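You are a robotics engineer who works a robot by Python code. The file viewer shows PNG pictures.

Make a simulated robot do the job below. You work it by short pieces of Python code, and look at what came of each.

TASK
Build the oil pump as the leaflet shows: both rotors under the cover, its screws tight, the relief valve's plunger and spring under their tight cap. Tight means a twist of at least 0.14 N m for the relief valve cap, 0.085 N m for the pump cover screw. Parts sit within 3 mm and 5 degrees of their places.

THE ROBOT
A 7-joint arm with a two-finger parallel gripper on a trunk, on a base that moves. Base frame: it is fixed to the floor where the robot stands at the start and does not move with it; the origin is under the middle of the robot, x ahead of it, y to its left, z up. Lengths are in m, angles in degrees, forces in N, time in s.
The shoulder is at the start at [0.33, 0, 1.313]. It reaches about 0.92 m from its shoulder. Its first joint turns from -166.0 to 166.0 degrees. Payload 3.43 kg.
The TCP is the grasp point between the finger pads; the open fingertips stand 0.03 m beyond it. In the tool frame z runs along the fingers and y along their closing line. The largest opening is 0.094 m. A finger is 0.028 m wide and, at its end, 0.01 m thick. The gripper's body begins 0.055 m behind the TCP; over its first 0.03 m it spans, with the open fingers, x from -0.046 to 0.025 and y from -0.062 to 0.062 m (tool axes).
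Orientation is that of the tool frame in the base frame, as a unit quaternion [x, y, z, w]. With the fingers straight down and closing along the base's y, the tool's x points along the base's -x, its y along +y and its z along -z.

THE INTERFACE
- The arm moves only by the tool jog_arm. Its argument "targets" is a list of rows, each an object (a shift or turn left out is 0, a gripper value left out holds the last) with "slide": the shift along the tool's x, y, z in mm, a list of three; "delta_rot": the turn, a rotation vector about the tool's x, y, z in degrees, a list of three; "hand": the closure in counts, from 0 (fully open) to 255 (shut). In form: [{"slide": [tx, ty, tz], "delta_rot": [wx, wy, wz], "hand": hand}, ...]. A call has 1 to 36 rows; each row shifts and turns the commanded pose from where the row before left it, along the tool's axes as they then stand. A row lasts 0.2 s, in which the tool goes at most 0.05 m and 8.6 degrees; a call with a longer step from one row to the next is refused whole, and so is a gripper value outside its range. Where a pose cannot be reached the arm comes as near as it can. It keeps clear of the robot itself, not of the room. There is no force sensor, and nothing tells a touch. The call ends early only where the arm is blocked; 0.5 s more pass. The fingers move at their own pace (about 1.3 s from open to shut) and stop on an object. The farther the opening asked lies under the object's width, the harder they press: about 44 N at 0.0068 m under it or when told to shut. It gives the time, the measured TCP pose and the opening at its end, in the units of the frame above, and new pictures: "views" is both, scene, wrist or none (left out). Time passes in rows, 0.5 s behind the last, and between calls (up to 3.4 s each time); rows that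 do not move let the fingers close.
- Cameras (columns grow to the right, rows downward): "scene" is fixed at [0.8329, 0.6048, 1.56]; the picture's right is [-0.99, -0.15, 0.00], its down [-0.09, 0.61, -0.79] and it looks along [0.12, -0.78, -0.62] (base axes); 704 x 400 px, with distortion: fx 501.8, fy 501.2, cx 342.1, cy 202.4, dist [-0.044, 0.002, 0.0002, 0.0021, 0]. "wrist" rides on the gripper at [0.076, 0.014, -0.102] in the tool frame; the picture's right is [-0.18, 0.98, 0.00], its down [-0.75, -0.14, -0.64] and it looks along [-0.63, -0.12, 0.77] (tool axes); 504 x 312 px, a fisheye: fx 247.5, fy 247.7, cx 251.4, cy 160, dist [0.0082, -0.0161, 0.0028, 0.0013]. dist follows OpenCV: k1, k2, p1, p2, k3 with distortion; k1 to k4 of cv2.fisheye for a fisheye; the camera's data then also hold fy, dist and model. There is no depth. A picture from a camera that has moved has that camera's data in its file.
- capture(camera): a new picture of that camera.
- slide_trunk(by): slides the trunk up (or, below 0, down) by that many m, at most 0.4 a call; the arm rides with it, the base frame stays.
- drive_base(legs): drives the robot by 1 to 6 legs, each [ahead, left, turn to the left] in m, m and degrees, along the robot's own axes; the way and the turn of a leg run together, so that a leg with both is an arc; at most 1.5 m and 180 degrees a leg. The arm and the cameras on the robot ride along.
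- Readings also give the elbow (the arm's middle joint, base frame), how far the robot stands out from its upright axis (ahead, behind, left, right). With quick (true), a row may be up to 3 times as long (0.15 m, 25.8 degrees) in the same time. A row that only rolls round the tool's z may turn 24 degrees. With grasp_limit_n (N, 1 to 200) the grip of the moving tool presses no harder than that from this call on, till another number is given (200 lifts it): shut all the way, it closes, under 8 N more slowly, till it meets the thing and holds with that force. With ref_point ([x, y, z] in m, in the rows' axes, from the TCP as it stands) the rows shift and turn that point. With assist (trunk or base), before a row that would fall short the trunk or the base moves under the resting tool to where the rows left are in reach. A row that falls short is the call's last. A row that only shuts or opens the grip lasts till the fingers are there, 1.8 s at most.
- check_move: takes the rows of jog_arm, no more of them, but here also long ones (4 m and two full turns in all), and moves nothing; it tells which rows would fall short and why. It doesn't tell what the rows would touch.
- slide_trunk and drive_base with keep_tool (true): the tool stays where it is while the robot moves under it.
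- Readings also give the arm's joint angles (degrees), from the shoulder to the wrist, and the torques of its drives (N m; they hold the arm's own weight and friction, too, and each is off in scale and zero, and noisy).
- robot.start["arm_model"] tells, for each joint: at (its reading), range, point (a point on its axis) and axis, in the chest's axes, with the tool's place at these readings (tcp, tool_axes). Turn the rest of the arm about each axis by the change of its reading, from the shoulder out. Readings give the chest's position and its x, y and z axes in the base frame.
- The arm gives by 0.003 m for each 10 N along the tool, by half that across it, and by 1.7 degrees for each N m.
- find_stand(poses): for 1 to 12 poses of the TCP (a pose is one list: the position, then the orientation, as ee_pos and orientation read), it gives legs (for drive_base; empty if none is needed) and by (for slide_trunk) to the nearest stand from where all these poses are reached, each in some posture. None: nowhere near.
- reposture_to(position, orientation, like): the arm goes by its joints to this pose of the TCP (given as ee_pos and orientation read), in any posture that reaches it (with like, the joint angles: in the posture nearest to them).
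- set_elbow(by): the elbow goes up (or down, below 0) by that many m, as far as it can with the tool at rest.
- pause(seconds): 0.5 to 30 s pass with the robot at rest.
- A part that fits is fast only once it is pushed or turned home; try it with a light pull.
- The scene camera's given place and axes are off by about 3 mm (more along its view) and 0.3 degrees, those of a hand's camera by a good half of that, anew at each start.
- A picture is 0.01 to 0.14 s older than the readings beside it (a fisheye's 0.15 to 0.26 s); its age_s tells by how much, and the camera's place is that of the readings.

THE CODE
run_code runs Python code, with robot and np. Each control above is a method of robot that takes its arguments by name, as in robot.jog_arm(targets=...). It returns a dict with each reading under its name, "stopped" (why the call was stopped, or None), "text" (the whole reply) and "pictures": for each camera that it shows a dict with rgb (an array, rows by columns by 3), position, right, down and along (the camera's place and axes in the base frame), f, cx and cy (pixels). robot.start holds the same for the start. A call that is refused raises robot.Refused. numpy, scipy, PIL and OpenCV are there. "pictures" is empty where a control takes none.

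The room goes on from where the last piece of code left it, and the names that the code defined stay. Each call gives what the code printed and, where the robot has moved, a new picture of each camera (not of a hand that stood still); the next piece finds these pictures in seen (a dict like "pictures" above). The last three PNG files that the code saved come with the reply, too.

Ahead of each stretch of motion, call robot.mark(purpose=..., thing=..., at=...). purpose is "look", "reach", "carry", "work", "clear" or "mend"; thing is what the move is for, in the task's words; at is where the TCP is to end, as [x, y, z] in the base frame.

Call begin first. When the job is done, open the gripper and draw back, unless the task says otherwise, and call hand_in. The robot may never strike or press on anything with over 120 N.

Request:
begin()

```text
The code runs in /workdir/runs/start0.
clock: 0.0
ee_pos: [0.6461, 0.1063, 1.2055]
orientation: [0.0, 1.0, 0.0, 0.0]
grip_width: 0.0939
joint angles: [-73.4, 80.6, 66.1, 122.2, -94.8, -115.2, -47.9]
joint torques: [0.28, 17.08, -6.64, -1.62, -0.86, 0.01, 0.06]
elbow: [0.4694, 0.3418, 1.2632]
trunk travel left (down, up): [-0.508, 0.102]
robot x, y, heading: [0.0001, 0.0015, 0.0]
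stands out: [0.75, 0.45, 0.424, 0.29]
chest position: [0.3289, -0.0011, 1.3136]
chest axes: [[1.0, 0.0, -0.0001], [0.0, 1.0, -0.0001], [0.0001, 0.0001, 1.0]]
at 0 s; pictures: scene, wrist
```

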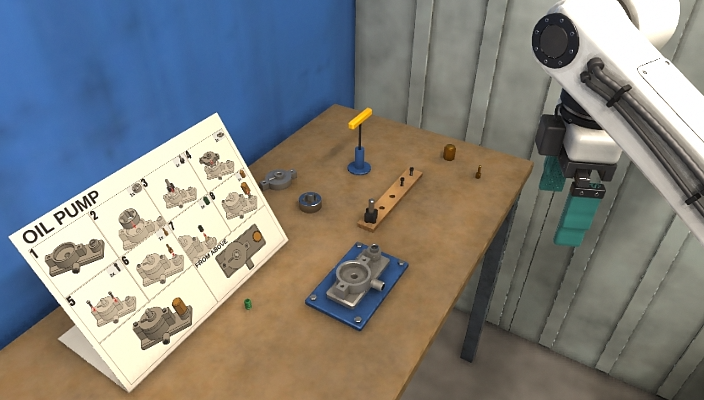

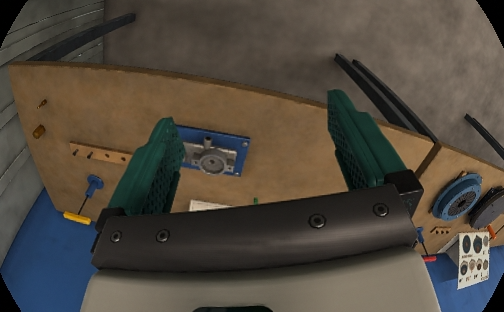

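```python
import cv2, json
from PIL import Image
print({k:v for k,v in robot.start.items() if k not in ('pictures','text')})
P=robot.start['pictures']
for c in P:
    print(c,{k:v for k,v in P[c].items() if k!='rgb'})
def crop(img,x0,y0,x1,y1,s,name):
    im=cv2.resize(img[y0:y1,x0:x1],None,fx=s,fy=s,interpolation=cv2.INTER_CUBIC)
    Image.fromarray(im).save(name)
sc=P['scene']['rgb']
crop(sc,0,100,300,400,4,'a.png')
crop(sc,240,90,540,340,4,'b.png')
```

```text
{'stopped': None, 'clock': 0.0, 'ee_pos': [0.6461, 0.1063, 1.2055], 'orientation': [0.0, 1.0, 0.0, 0.0], 'grip_width': 0.0939, 'joint angles': [-73.4, 80.6, 66.1, 122.2, -94.8, -115.2, -47.9], 'joint torques': [0.28, 17.08, -6.64, -1.62, -0.86, 0.01, 0.06], 'elbow': [0.4694, 0.3418, 1.2632], 'trunk travel left (down, up)': [-0.508, 0.102], 'robot x, y, heading': [0.0001, 0.0015, 0.0], 'stands out': [0.75, 0.45, 0.424, 0.29], 'chest position': [0.3289, -0.0011, 1.3136], 'chest axes': [[1.0, 0.0, -0.0001], [0.0, 1.0, -0.0001], [0.0001, 0.0001, 1.0]], 'arm_model': {'at': [-73.4, 80.62, 66.1, 122.23, -94.76, -115.16, -47.9], 'range': [[-164.0, 164.0], [-66.0, 124.0], [-147.0, 147.0], [2.0, 147.0], [-164.0, 164.0], [-115.0, 115.0], [-172.0, 172.0]], 'point': [[-0.0001, -0.0001, 0.1001], [-0.0001, -0.0001, 0.0001], [0.0313, 0.1052, -0.018], [0.1381, 0.3433, -0.0453], [0.2288, 0.2986, 0.0023], [0.3166, 0.105, 0.0974], [0.3166, 0.1051, 0.0274]], 'axis': [[0.0001, 0.0001, -1.0], [0.9583, -0.2857, 0.0001], [0.2819, 0.9455, -0.1629], [0.3458, -0.2585, -0.902], [0.6068, -0.6717, 0.4251], [-0.742, -0.6704, -0.0003], [0.0001, 0.0003, -1.0]], 'slides': [False, False, False, False, False, False, False], 'tcp': [0.3166, 0.1051, -0.1076], 'tool_axes': [[-1.0, -0.0001, -0.0001], [-0.0001, 1.0, 0.0003], [0.0001, 0.0003, -1.0]]}}
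scene {'position': array([0.8329, 0.6048, 1.56  ]), 'right': array([-0.9882, -0.1533,  0.    ]), 'down': array([-0.0947,  0.6105, -0.7863]), 'along': array([ 0.1205, -0.7771, -0.6178]), 'f': 501.8, 'cx': 342.1, 'cy': 202.4, 'fy': 501.2, 'dist': array([-0.044 ,  0.002 ,  0.0002,  0.0021,  0.    ]), 'model': 'radial', 'age_s': 0.119}
wrist {'position': array([0.5703, 0.1197, 1.3086]), 'right': array([ 1.825e-01,  9.832e-01, -8.000e-04]), 'down': array([ 0.7537, -0.1394,  0.6421]), 'along': array([ 0.6313, -0.1178, -0.7666]), 'f': 247.5, 'cx': 251.4, 'cy': 160.0, 'fy': 247.7, 'dist': array([ 0.0082, -0.0161,  0.0028,  0.0013]), 'model': 'fisheye', 'age_s': 0.225}
at 0 s; pictures: a.png, b.png
```

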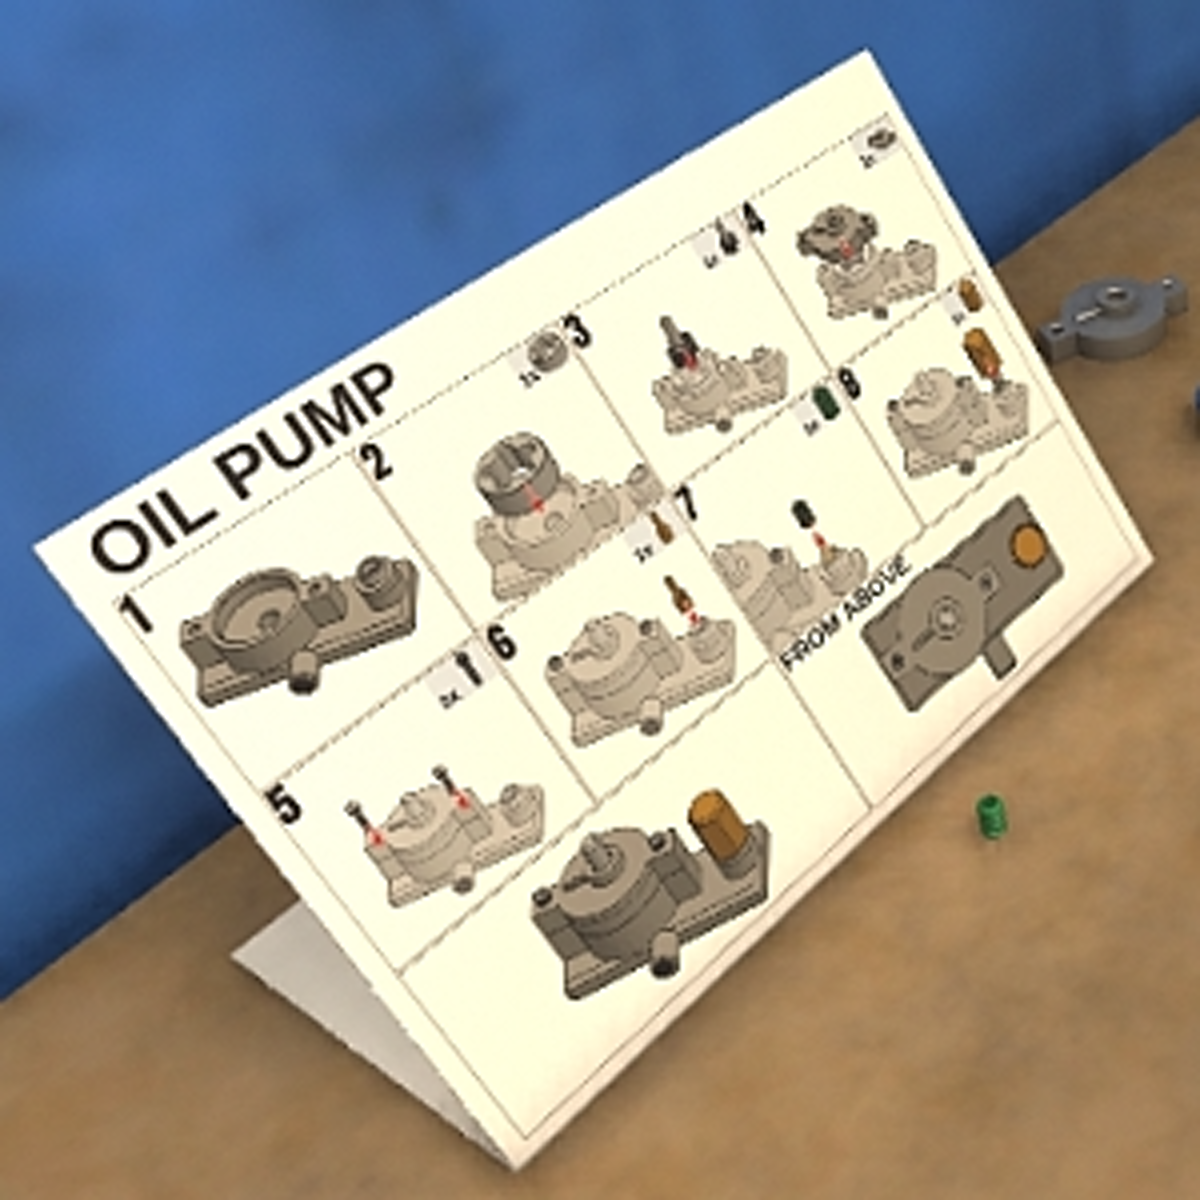

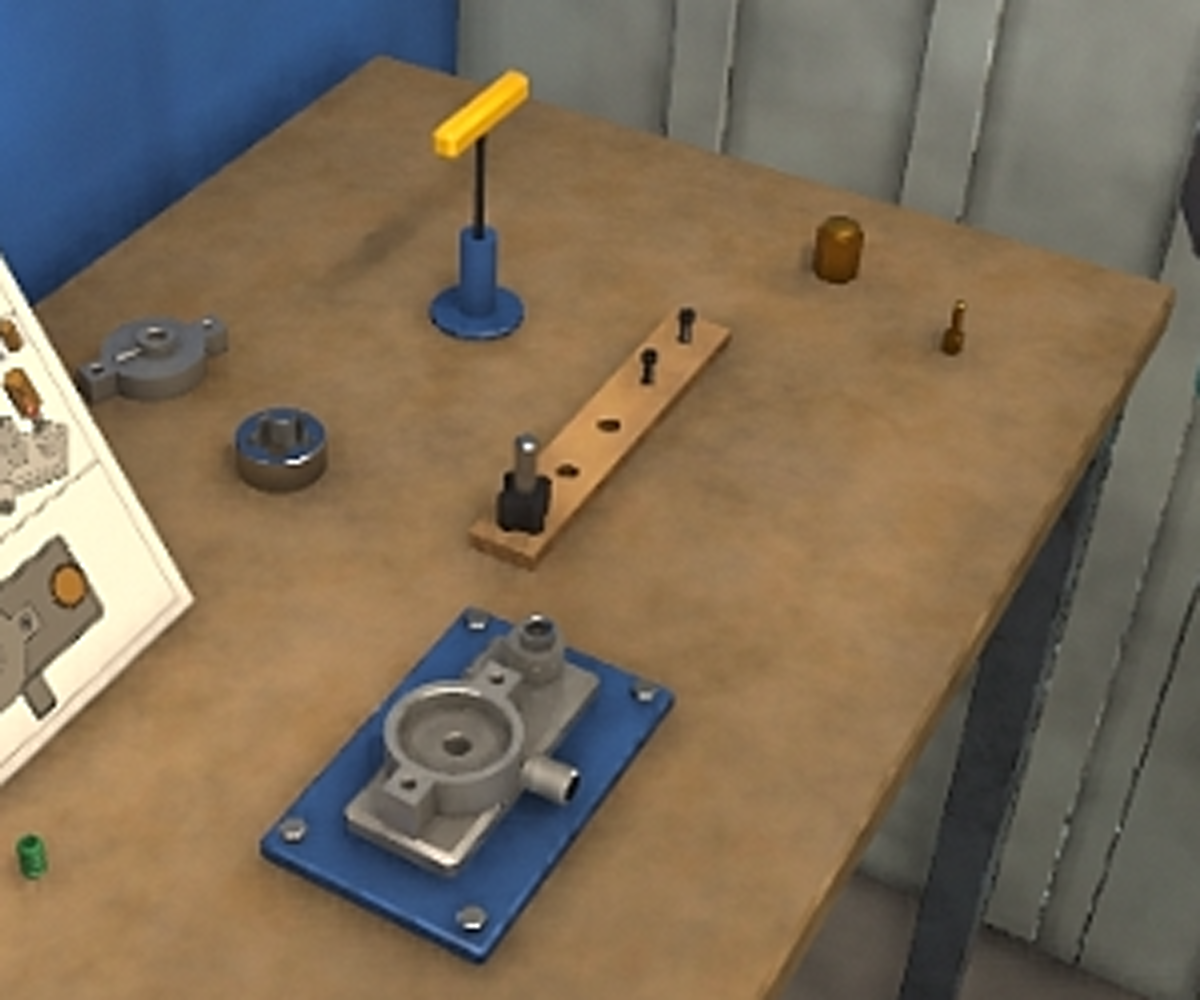

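```python
from scipy.spatial.transform import Rotation as Rot
from scipy.optimize import least_squares
def cap(cam,n=1):
    ims=[];p=None
    for i in range(n):
        r=robot.capture(camera=cam); p=r['pictures'][cam]; ims.append(p['rgb'].astype(float))
    p=dict(p); p['rgb']=np.clip(np.mean(ims,0)+.5,0,255).astype(np.uint8); p['f32']=np.mean(ims,0)
    p['r']={k:v for k,v in r.items() if k not in('pictures','text')}
    return p
S0=cap('scene',8); W0=cap('wrist',8)
print(S0['r'])
def KK(p): return np.array([[p['f'],0,p['cx']],[0,p['fy'],p['cy']],[0,0,1.]])
def RR(p):
    R=np.array([p['right'],p['down'],p['along']]).T
    u,s,vt=np.linalg.svd(R); return u@vt
def ray(p,uv):
    uv=np.array(uv,float).reshape(-1,1,2)
    if p['model']=='fisheye': n=cv2.fisheye.undistortPoints(uv,KK(p),np.array(p['dist'],float))
    else: n=cv2.undistortPoints(uv,KK(p),np.array(p['dist'],float))
    n=n.reshape(-1,2); d=np.c_[n,np.ones(len(n))]@RR(p).T
    d/=np.linalg.norm(d,axis=1)[:,None]
    return d[0] if len(d)==1 else d
def proj(p,X):
    X=np.array(X,float).reshape(-1,3); c=(X-p['position'])@RR(p)
    if p['model']=='fisheye':
        r=np.hypot(c[:,0],c[:,1])+1e-12; th=np.arctan2(r,c[:,2]); k=p['dist']
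        td=th*(1+k[0]*th**2+k[1]*th**4+k[2]*th**6+k[3]*th**8)
        uv=np.c_[p['f']*td*c[:,0]/r+p['cx'],p['fy']*td*c[:,1]/r+p['cy']]
    else:
        uv,_=cv2.projectPoints(c,np.zeros(3),np.zeros(3),KK(p),np.array(p['dist'],float)); uv=uv.reshape(-1,2)
    return uv[0] if len(uv)==1 else uv
def atz(p,uv,z):
    d=ray(p,uv)
    if d.ndim==1: return p['position']+d*(z-p['position'][2])/d[2]
    return p['position']+d*((z-p['position'][2])/d[:,2])[:,None]
def tri(obs):
    A=np.zeros((3,3));b=np.zeros(3)
    for p,uv in obs:
        d=ray(p,uv);M=np.eye(3)-np.outer(d,d);A+=M;b+=M@p['position']
    X=np.linalg.solve(A,b)
    return X,[np.round(proj(p,X)-uv,2) for p,uv in obs]
def zoom(p,x0,y0,x1,y1,s,name,marks=None,grid=10,gain=1.0,gamma=1.0,curves=None):
    img=p['f32'] if 'f32' in p else p['rgb'].astype(float)
    img=255*np.clip(img*gain/255,0,1)**gamma
    im=cv2.resize(img[y0:y1,x0:x1].astype(np.float32),None,fx=s,fy=s,interpolation=cv2.INTER_CUBIC)
    im=np.ascontiguousarray(np.clip(im,0,255).astype(np.uint8))
    T=lambda u,v:((u-x0+.5)*s-.5,(v-y0+.5)*s-.5)
    if grid:
        for u in range((x0//grid+1)*grid,x1,grid):
            a=int(round(T(u,0)[0])); cv2.line(im,(a,0),(a,8),(255,255,0),1); cv2.putText(im,str(u),(a-12,20),0,.4,(255,255,0),1)
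        for v in range((y0//grid+1)*grid,y1,grid):
            a=int(round(T(0,v)[1])); cv2.line(im,(0,a),(8,a),(255,255,0),1); cv2.putText(im,str(v),(10,a+4),0,.4,(255,255,0),1)
    if marks is not None:
        for m in np.array(marks).reshape(-1,2):
            a,b=T(*m); cv2.drawMarker(im,(int(round(a)),int(round(b))),(255,0,0),cv2.MARKER_CROSS,9,1)
    if curves is not None:
        for c in curves:
            for m in c:
                a,b=T(*m); cv2.circle(im,(int(round(a)),int(round(b))),1,(255,0,255),-1)
    if name: Image.fromarray(im).save(name)
    return im
zoom(S0,295,230,415,340,9,'a.png')
zoom(W0,20,80,280,240,5,'b.png',gamma=.7)
zoom(S0,250,100,500,240,5,'c.png')
```

```text
{'stopped': None, 'taken': ''}
at 0 s; pictures: a.png, b.png, c.png
```

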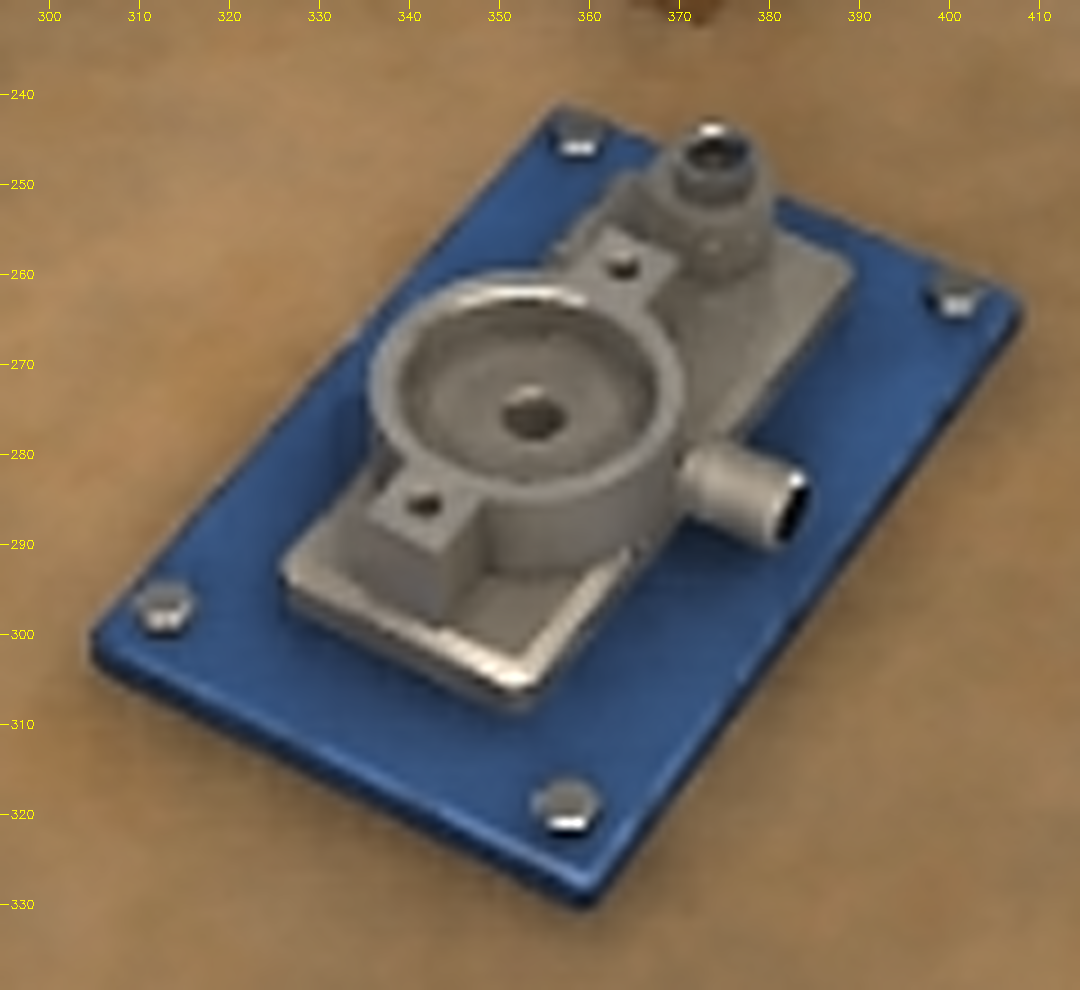

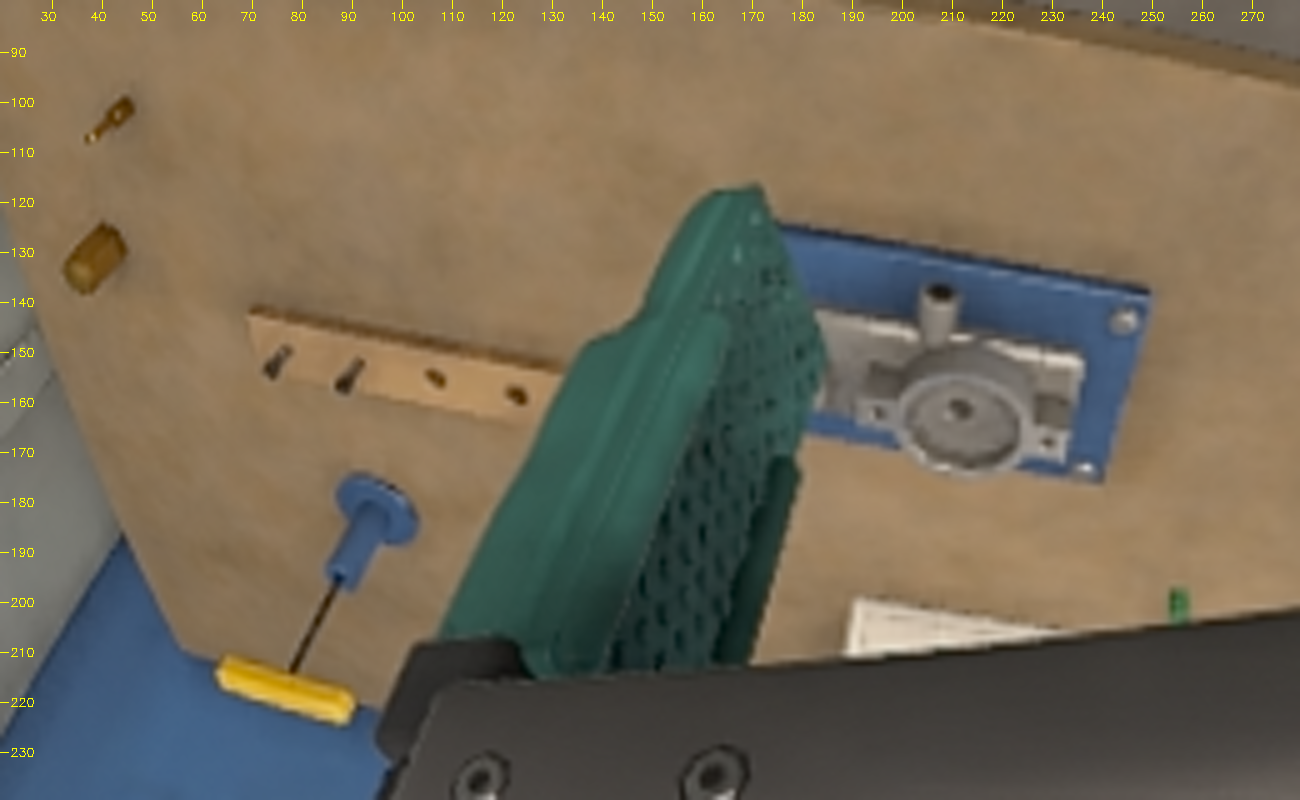

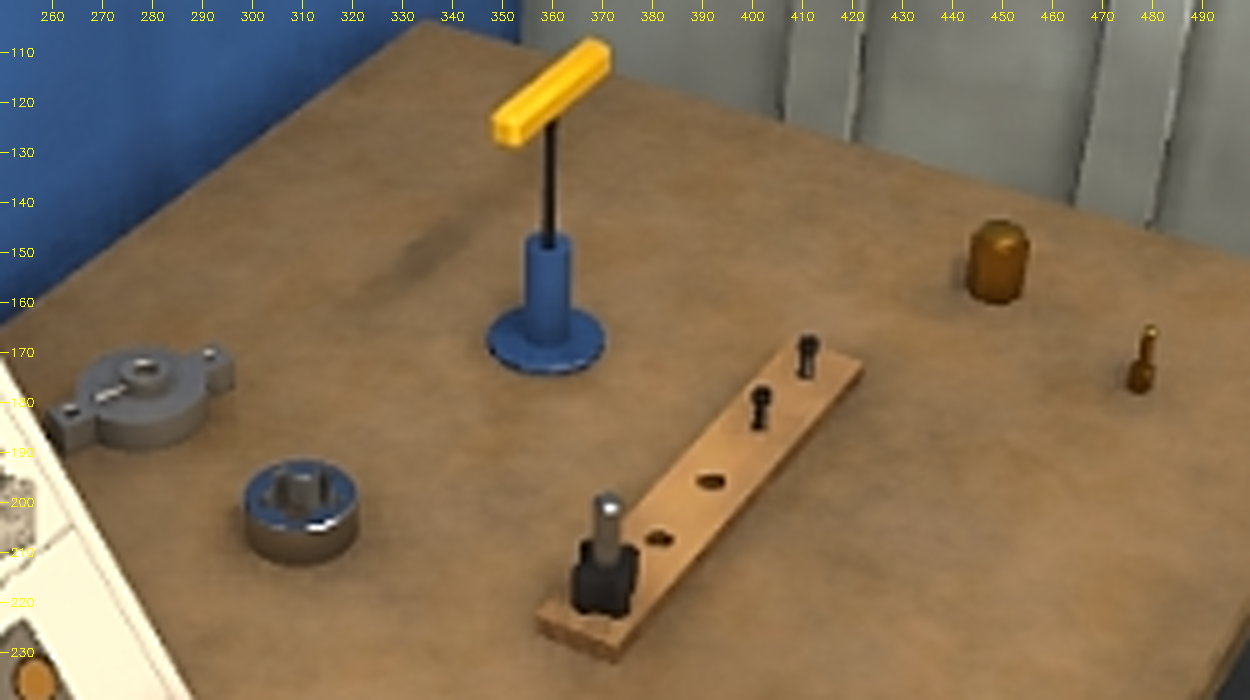

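```python
np.set_printoptions(precision=4,suppress=True,linewidth=150)
pts={'boltFL':((357.5,318.7),(244.5,143.6)),
'boltBL':((312.7,296.3),(236.8,173.2)),
'holeL':((341.8,285.6),(229,167.8)),
'holeR':((363.8,259.2),(195.2,162)),
'shaft':((353.7,275.8),(211.7,161.2)),
'rackh1':((381.4,207.2),(123,158.5)),
'rackh2':((391.8,195.8),(106.8,155.2)),
'screw1':((401.8,178.2),(88.4,156.6)),
'screw2':((411.2,168),(74,153.6)),
'plungertop':((479.6,165.3),(37.6,107)),
'captop':((449.5,146.5),(36,134.5)),
'keyshafttop':((359.7,120),(77,215.5)),
'standtop':((359.2,147.5),(88,195.5)),
'plateFL':((359.5,328),(249.5,138.3)),
'spring':((247.7,303.5),(255.2,200.5)),
'rackcorner':((422,172.5),(69.5,142.5)),
'tablecorner':((533,162),(11,64))}
for k,(a,b) in pts.items():
    X,e=tri([(S0,a),(W0,b)]); print(k,X,e)
# rectify leaflet
src=np.float32([[8.3,136.3],[216.5,112],[288.5,239.3],[128.6,393]])
src=np.float32([[8.3,236.3],[216.5,112],[288.5,239.3],[128.6,393]])
H=cv2.getPerspectiveTransform(src,np.float32([[0,0],[1500,0],[1500,1060],[0,1060]]))
im=cv2.warpPerspective(S0['f32'].astype(np.float32),H,(1500,1060),flags=cv2.INTER_CUBIC)
Image.fromarray(np.clip(im,0,255).astype(np.uint8)).save('a.png')
```

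```text
boltFL [0.8925 0.0434 0.8568] [array([0.14, 0.25]), array([-0.1 ,  0.19])]
boltBL [0.9799 0.0054 0.8562] [array([0.3 , 0.66]), array([-0.26,  0.46])]
holeL [0.9271 0.0016 0.8916] [array([-0.01, -0.02]), array([ 0.01, -0.01])]
holeR [ 0.8961 -0.0698  0.8923] [array([0.04, 0.1 ]), array([-0.05,  0.08])]
shaft [ 0.9106 -0.0363  0.8798] [array([0.03, 0.08]), array([-0.03,  0.06])]
rackh1 [ 0.8807 -0.2831  0.8509] [array([0.02, 0.08]), array([-0.04,  0.06])]
rackh2 [ 0.8607 -0.3293  0.8506] [array([0.03, 0.13]), array([-0.06,  0.09])]
screw1 [ 0.8417 -0.3775  0.8687] [array([0.05, 0.28]), array([-0.14,  0.19])]
screw2 [ 0.8216 -0.4237  0.869 ] [array([0.04, 0.26]), array([-0.14,  0.18])]
plungertop [ 0.6562 -0.4554  0.8726] [array([0.09, 0.45]), array([-0.26,  0.34])]
captop [ 0.7279 -0.5349  0.8703] [array([0.05, 0.62]), array([-0.35,  0.41])]
keyshafttop [ 0.9541 -0.4498  0.9768] [array([ 0.  , -0.05]), array([ 0.03, -0.03])]
standtop [ 0.9532 -0.4461  0.9013] [array([0.02, 0.27]), array([-0.13,  0.17])]
plateFL [0.887  0.0558 0.8473] [array([0.24, 0.39]), array([-0.16,  0.3 ])]
spring [1.097  0.0328 0.8491] [array([-0.13, -0.33]), array([ 0.11, -0.2 ])]
rackcorner [ 0.794  -0.4367  0.85  ] [array([0.03, 0.15]), array([-0.08,  0.11])]
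tablecorner [ 0.5126 -0.5208  0.8491] [array([0.72, 2.16]), array([-1.24,  1.78])]
at 0 s; pictures: a.png
```

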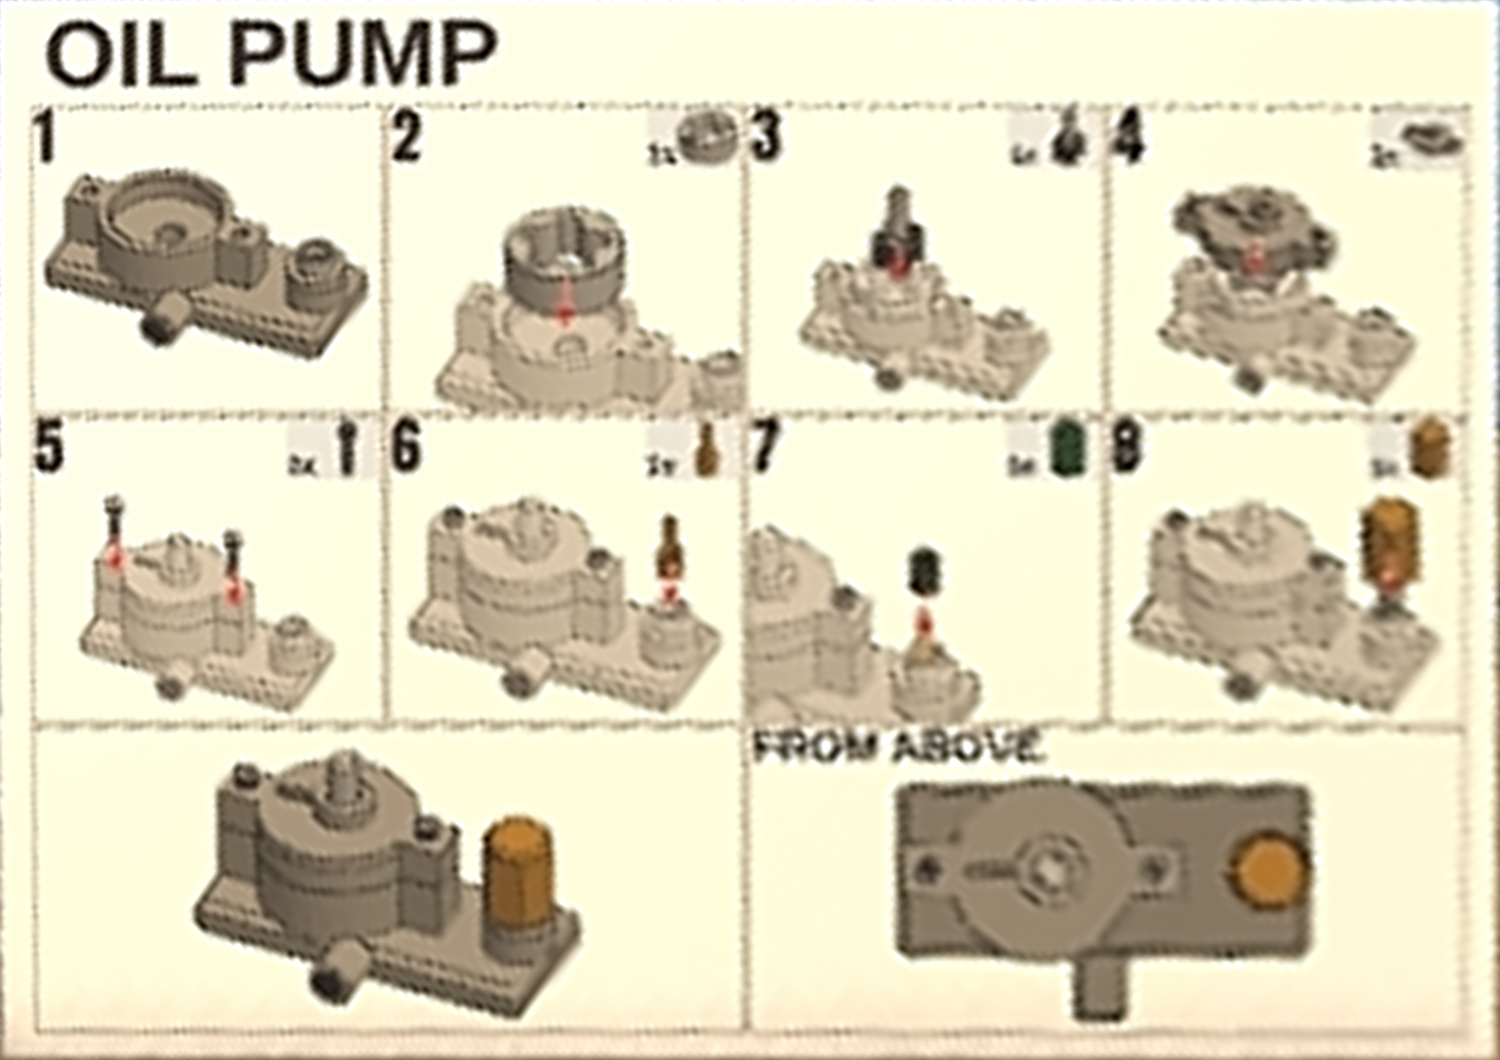

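```python
S0=cap('scene',24)
zoom(S0,255,160,335,220,15,'a.png',gamma=.8,grid=5)
zoom(S0,350,160,430,240,13,'b.png',gamma=.7,grid=5)
zoom(S0,435,135,495,185,18,'c.png',gamma=.7,grid=5)
for uv in [(533,162),(398,400),(334,103),(0,349)]: print(uv,atz(S0,uv,0.841))
for uv in [(128.6,393),(288.5,239.3),(58,339)]: print('leaflet',uv,atz(S0,uv,0.841))
```

```text
(533, 162) [ 0.5093 -0.5438  0.841 ]
(398, 400) [0.8116 0.1781 0.841 ]
(334, 103) [ 1.075  -0.7908  0.841 ]
(0, 349) [1.4946 0.196  0.841 ]
leaflet (128.6, 393) [1.2323 0.2345 0.841 ]
leaflet (288.5, 239.3) [ 1.0662 -0.1567  0.841 ]
leaflet (58, 339) [1.4054 0.159  0.841 ]
at 0 s; pictures: a.png, b.png, c.png
```

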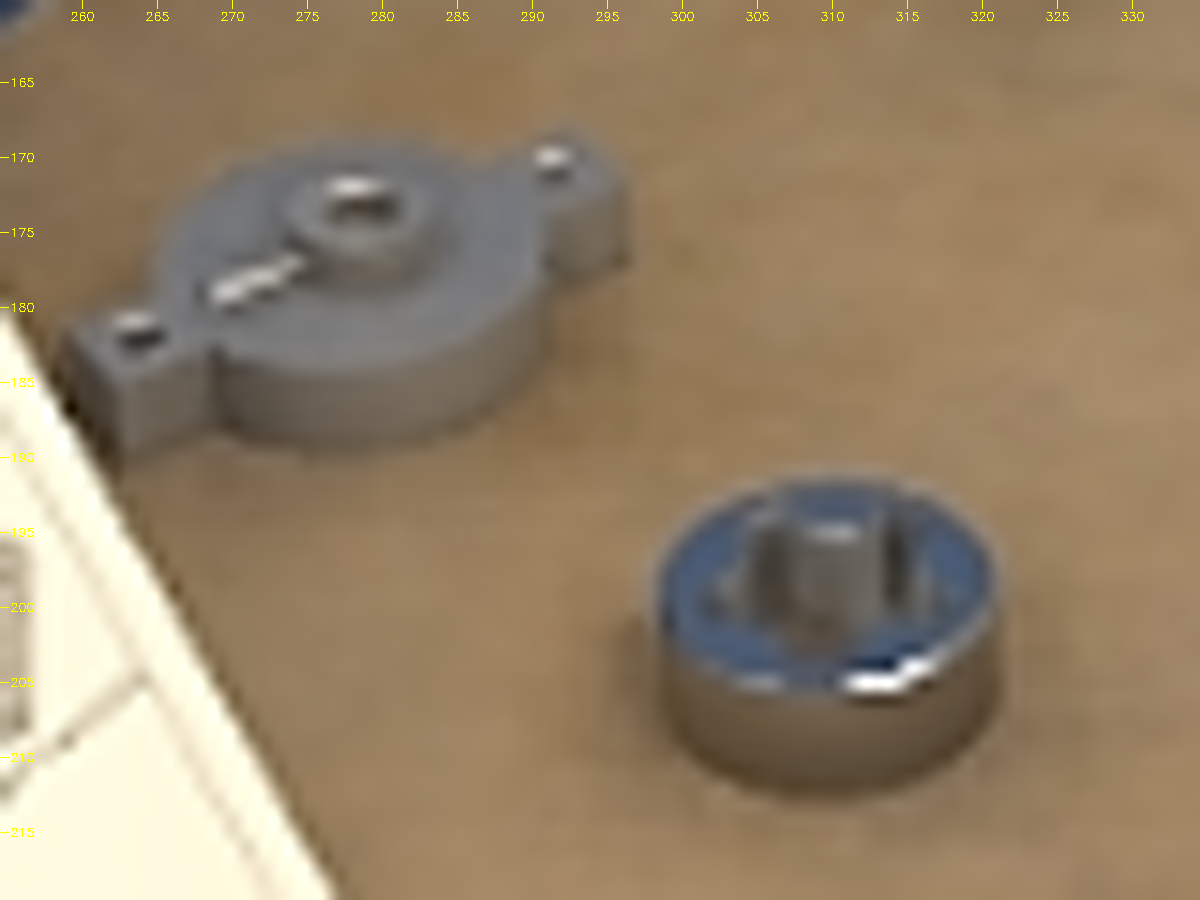

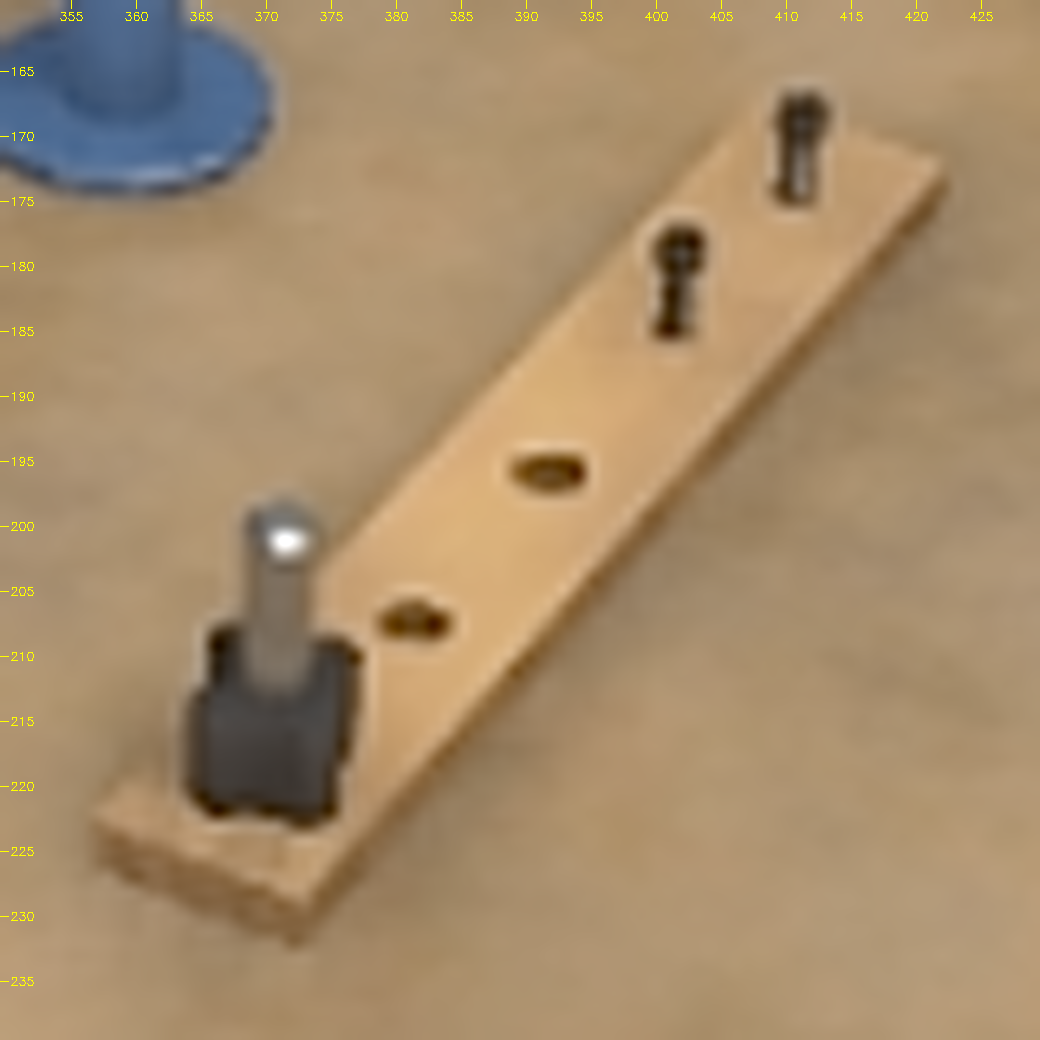

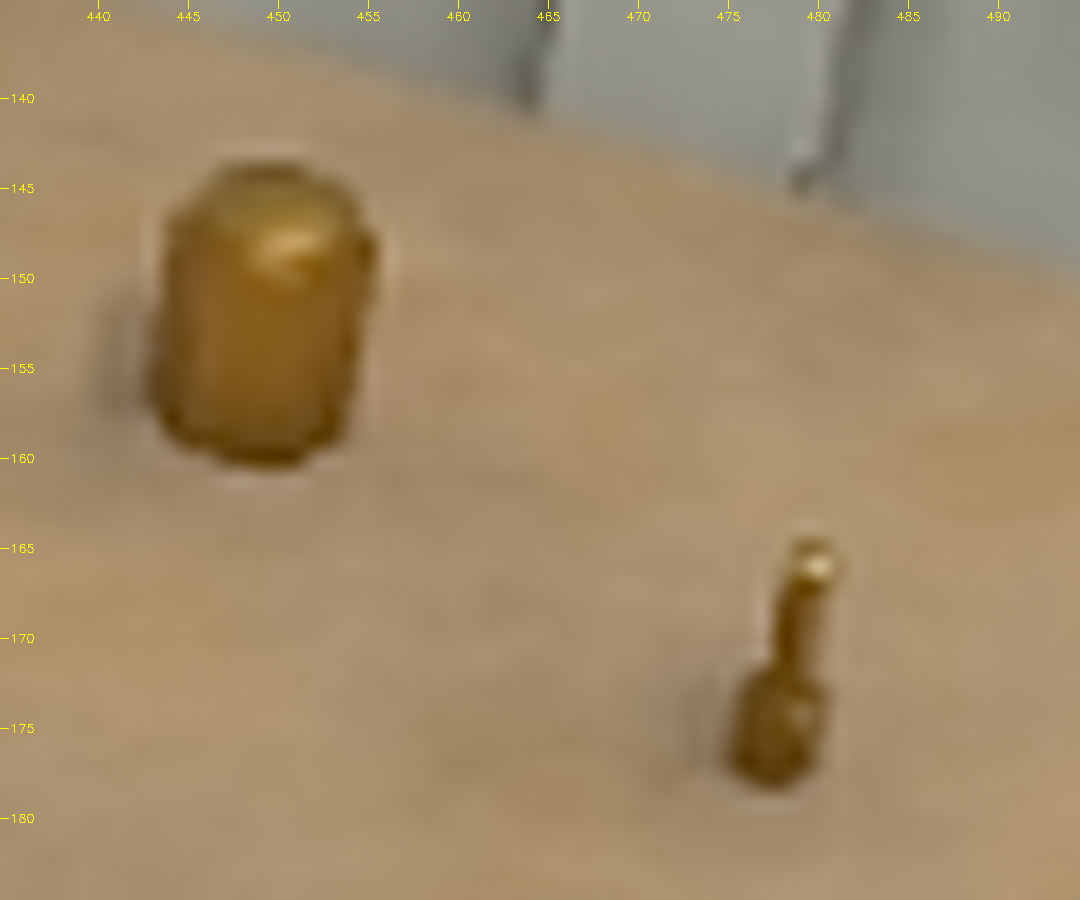

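```python
ZT=0.841
def zfor(p,uv,xy):
    d=ray(p,uv);o=p['position'];t=((np.array(xy[:2])-o[:2])@d[:2])/(d[:2]@d[:2]);return o[2]+t*d[2]
b=atz(S0,(309.6,205.6),ZT);print('outer',b,zfor(S0,(309.7,198.4),b), np.linalg.norm(atz(S0,(298.2,198.4),ZT+.02)-atz(S0,(321.1,198.4),ZT+.02)))
for uv in [(263.7,181.5),(291.5,170.5),(277.8,176.5)]: print('cover',atz(S0,uv,ZT+.017))
print('cover w',np.linalg.norm(atz(S0,(265,177),ZT+.017)-atz(S0,(291,176),ZT+.017)))
print('inner',atz(S0,(370,218.7),.8505),zfor(S0,(371.2,199.7),atz(S0,(370,218.7),.8505)))
b=atz(S0,(448.5,157.3),ZT);print('cap',b,zfor(S0,(449.6,146),b))
b=atz(S0,(477.4,177),ZT);print('plunger',b,zfor(S0,(479.7,165.3),b))
print('valve',atz(S0,(373.9,246.3),.89),atz(S0,(373.9,246.3),.885))
print('key',atz(S0,(351.3,124.3),.985),atz(S0,(369,108.5),.985))
def Rdown(yaw):
    # yaw 0: closing along base y, camera on the robot's side
    return Rot.from_euler('z',yaw,degrees=True)*Rot.from_quat([0,1,0,0])
def pose(p,yaw): return list(map(float,p))+list(map(float,Rdown(yaw).as_quat()))
poses=[pose([1.037,-.329,.875],-23),pose([1.13,-.405,.875],-23),pose([.9,-.236,.9],-23),pose([.912,-.034,.91],-23),pose([.82,-.424,.89],-23),pose([.954,-.45,1.13],-23),pose([.656,-.455,.89],-23),pose([.728,-.535,.88],-23),pose([1.097,.033,.875],-23),pose([.927,0,1.08],-23),pose([1.13,-.405,.98],-23),pose([1.097,.033,.98],-23)]
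r=robot.find_stand(poses=poses);print(r['text'])
```

```text
outer [ 1.0453 -0.2763  0.841 ] 0.8619014162226474 0.05223760254480169
cover [ 1.168  -0.3296  0.858 ]
cover [ 1.1128 -0.385   0.858 ]
cover [ 1.1398 -0.3549  0.858 ]
cover w 0.06299457159046178
inner [ 0.9018 -0.2396  0.8505] 0.9034792798134464
cap [ 0.7268 -0.5318  0.841 ] 0.8754788560306271
plunger [ 0.6568 -0.4522  0.841 ] 0.8759751443912435
valve [ 0.8813 -0.1107  0.89  ] [ 0.8817 -0.116   0.885 ]
key [ 0.969  -0.4115  0.985 ] [ 0.9372 -0.4955  0.985 ]
legs: [[0.3, -0.15, 0.0]]
by: -0.1
at 0 s; pictures: scene, wrist
```

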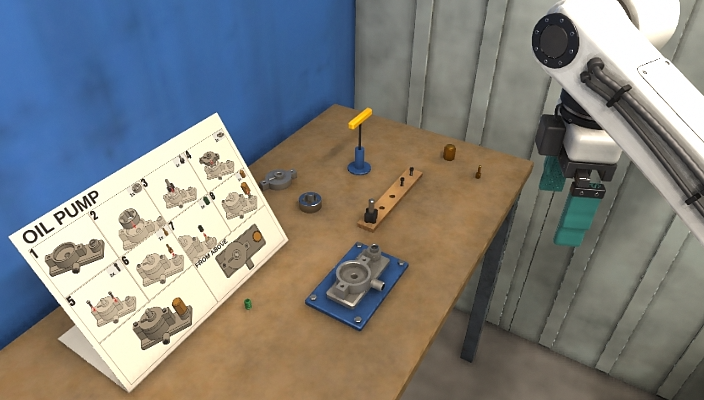

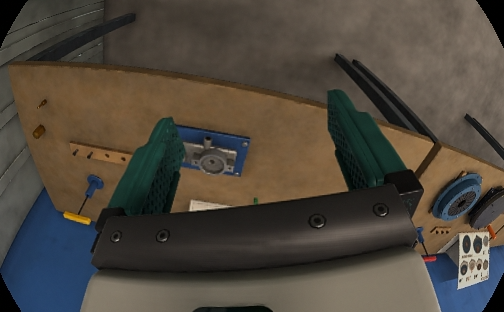

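```python
nU=np.array([.922,-.386]);nU/=np.linalg.norm(nU);nV=np.array([-nU[1],nU[0]])
for u in [1.15,1.25,1.3,1.35,1.4,1.5]:
    xy=u*nU+.12*nV
    r=robot.find_stand(poses=[pose([xy[0],xy[1],.88],-23),pose([.912,-.034,.91],-23)])
    print(u,r['text'].replace('\n',' '))
AM=robot.start['arm_model']
q0=np.array(AM['at']);PT=np.array(AM['point']);AX=np.array(AM['axis']);AX/=np.linalg.norm(AX,axis=1)[:,None];RG=np.array(AM['range'])
def fk(q,full=False):
    R=np.eye(3);t=np.zeros(3);pts=[]
    for i in range(7):
        pts.append(R@PT[i]+t)
        Ri=Rot.from_rotvec(AX[i]*np.radians(q[i]-q0[i])).as_matrix()
        t=t+R@(PT[i]-Ri@PT[i]);R=R@Ri
    p=R@np.array(AM['tcp'])+t;Rt=R@np.array(AM['tool_axes']).T
    return (p,Rt,np.array(pts)) if full else (p,Rt)
print(fk(np.zeros(7),True))
def ik(p,R,qs,chest,hd,w=0.002):
    Rb=Rot.from_euler('z',hd,degrees=True).as_matrix()
    pc=Rb.T@(np.array(p)-chest);Rc=Rb.T@R
    def f(q):
        a,b=fk(q);return np.r_[(a-pc)*1000,Rot.from_matrix(b@Rc.T).as_rotvec()*300,(q-qs)*w]
    s=least_squares(f,np.clip(qs,RG[:,0]+.5,RG[:,1]-.5),bounds=(RG[:,0],RG[:,1]))
    return s.x,np.linalg.norm(s.fun[:6])
for dz in [0,-.1]:
  ch=np.r_[.58*nU+.11*nV,1.313+dz]
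  print(ch)
  for nm,p in [('outer',[1.045,-.276,.875]),('pump',[.912,-.034,.91]),('inner',[.9,-.24,.91]),('cover',[1.14,-.355,.875]),('screw',[.82,-.424,.89]),('key',[.954,-.45,1.1]),('keyp',[.927,0,1.06]),('plunger',[.657,-.452,.89]),('spring',[1.097,.033,.875]),('cap',[.727,-.532,.88])]:
    q=q0 if nm=='outer' else q
    q,e=ik(p,Rdown(-23).as_matrix(),q,ch,-23);print(nm,np.round(q),round(e,2),fk(q,True)[2][3])
```

```text
1.15 legs: [[0.3, -0.15, 0.0]] by: 0.0
1.25 legs: [[0.375, -0.15, 0.0]] by: -0.1
1.3 legs: [[0.45, -0.15, 0.0]] by: 0.0
1.35 legs: [[0.525, -0.15, 0.0]] by: 0.0
1.4 legs: [[0.525, -0.15, 0.0], [0.0, 0.0, -15.0]] by: 0.0
1.5 legs: [[0.675, -0.075, 0.0], [0.0, 0.0, -15.0]] by: 0.0
(array([-0.0001, -0.0647, -0.905 ]), array([[-1.    , -0.0002, -0.0001],
       [-0.0002,  1.    , -0.    ],
       [ 0.0001, -0.    , -1.    ]]), array([[-0.0001, -0.0001,  0.1001],
       [-0.0001, -0.0001,  0.0001],
       [-0.0001, -0.0001, -0.1113],
       [ 0.0375, -0.0001, -0.3709],
       [ 0.    , -0.    , -0.4762],
       [ 0.    , -0.0647, -0.7   ],
       [-0.    , -0.0646, -0.77  ]]))
[ 0.5775 -0.1225  1.313 ]
outer [-53.  60.  91.  81. -61. -85. -30.] 0.0 [ 0.2251  0.2333 -0.184 ]
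pump [-99.  71. 109. 113. -65. -81. -20.] 0.0 [-0.0202  0.3487 -0.1302]
inner [-69.  60. 102. 115. -58. -92. -48.] 0.0 [ 0.1473  0.2851 -0.1897]
cover [-29.  66.  84.  46. -68. -78. -18.] 0.0 [ 0.3152  0.1325 -0.1485]
screw [-35.  54.  96. 105. -54. -94. -71.] 0.0 [ 0.2667  0.1403 -0.2194]
key [ -28.   75.   74.   91.  -75. -105.  -59.] 0.0 [ 0.3365  0.1355 -0.0861]
keyp [-101.   73.   85.  118.  -77. -102.  -14.] 0.0 [-0.0333  0.3558 -0.1064]
plunger [ -25.   29.   89.  117.  -32. -114.  -78.] 0.0 [ 0.1797  0.0433 -0.3237]
spring [-79.  53.  72.  70. -49. -91.  16.] 0.0 [ 0.0908  0.2906 -0.2151]
cap [  -9.   34.   69.   98.  -33. -108.  -69.] 0.0 [ 0.2211 -0.0022 -0.3002]
[ 0.5775 -0.1225  1.213 ]
outer [-53.  67.  86.  89. -67. -94. -34.] 0.0 [ 0.236   0.2526 -0.1395]
pump [-100.   73.   95.  120.  -73.  -94.  -21.] 0.0 [-0.0244  0.3547 -0.1121]
inner [ -66.   67.   91.  121.  -69. -101.  -53.] 0.0 [ 0.1715  0.2962 -0.1477]
cover [-33.  72.  81.  57. -71. -87. -23.] 0.0 [ 0.3186  0.1619 -0.1062]
screw [ -32.   62.   88.  112.  -65. -102.  -77.] 0.0 [ 0.3     0.1413 -0.1702]
key [ -25.   84.   68.   89.  -83. -112.  -61.] 0.0 [ 0.3494  0.1272 -0.0267]
keyp [ -96.   75.   69.  117.  -85. -115.  -17.] 0.0 [-0.0045  0.3632 -0.0842]
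plunger [ -12.   49.   83.  122.  -56. -115. -100.] 0.0 [ 0.2856  0.025  -0.2382]
spring [-81.  65.  78.  77. -63. -96.   8.] 0.0 [ 0.0873  0.3307 -0.1483]
cap [  -6.   50.   73.  103.  -52. -112.  -83.] 0.0 [ 0.2939 -0.0027 -0.2293]
at 0 s; pictures: scene, wrist
```

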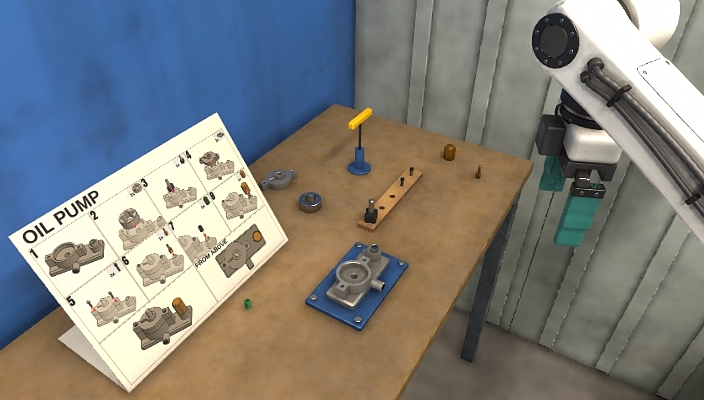

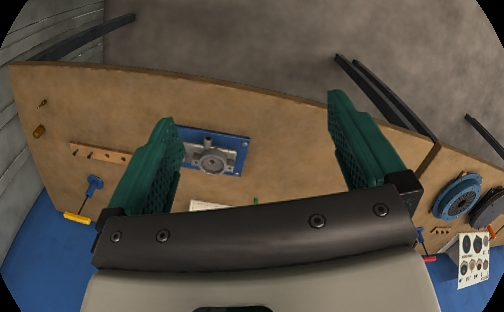

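```python
def leaf(x0,y0,x1,y1,s,name,img=None):
    A=np.array([[s,0,-x0*s],[0,s,-y0*s],[0,0,1.]])@H
    im=cv2.warpPerspective((S0['f32'] if img is None else img).astype(np.float32),A,(int((x1-x0)*s),int((y1-y0)*s)),flags=cv2.INTER_LANCZOS4)
    Image.fromarray(np.clip(im,0,255).astype(np.uint8)).save(name)
leaf(400,100,760,420,3,'a.png'); leaf(760,100,1480,420,2,'b.png')
zoom(S0,110,175,185,255,13,'c.png',grid=0)
print(atz(S0,(467,360),0))
```

```text
[ 0.5511 -0.5155  0.    ]
at 0 s; pictures: a.png, b.png, c.png
```

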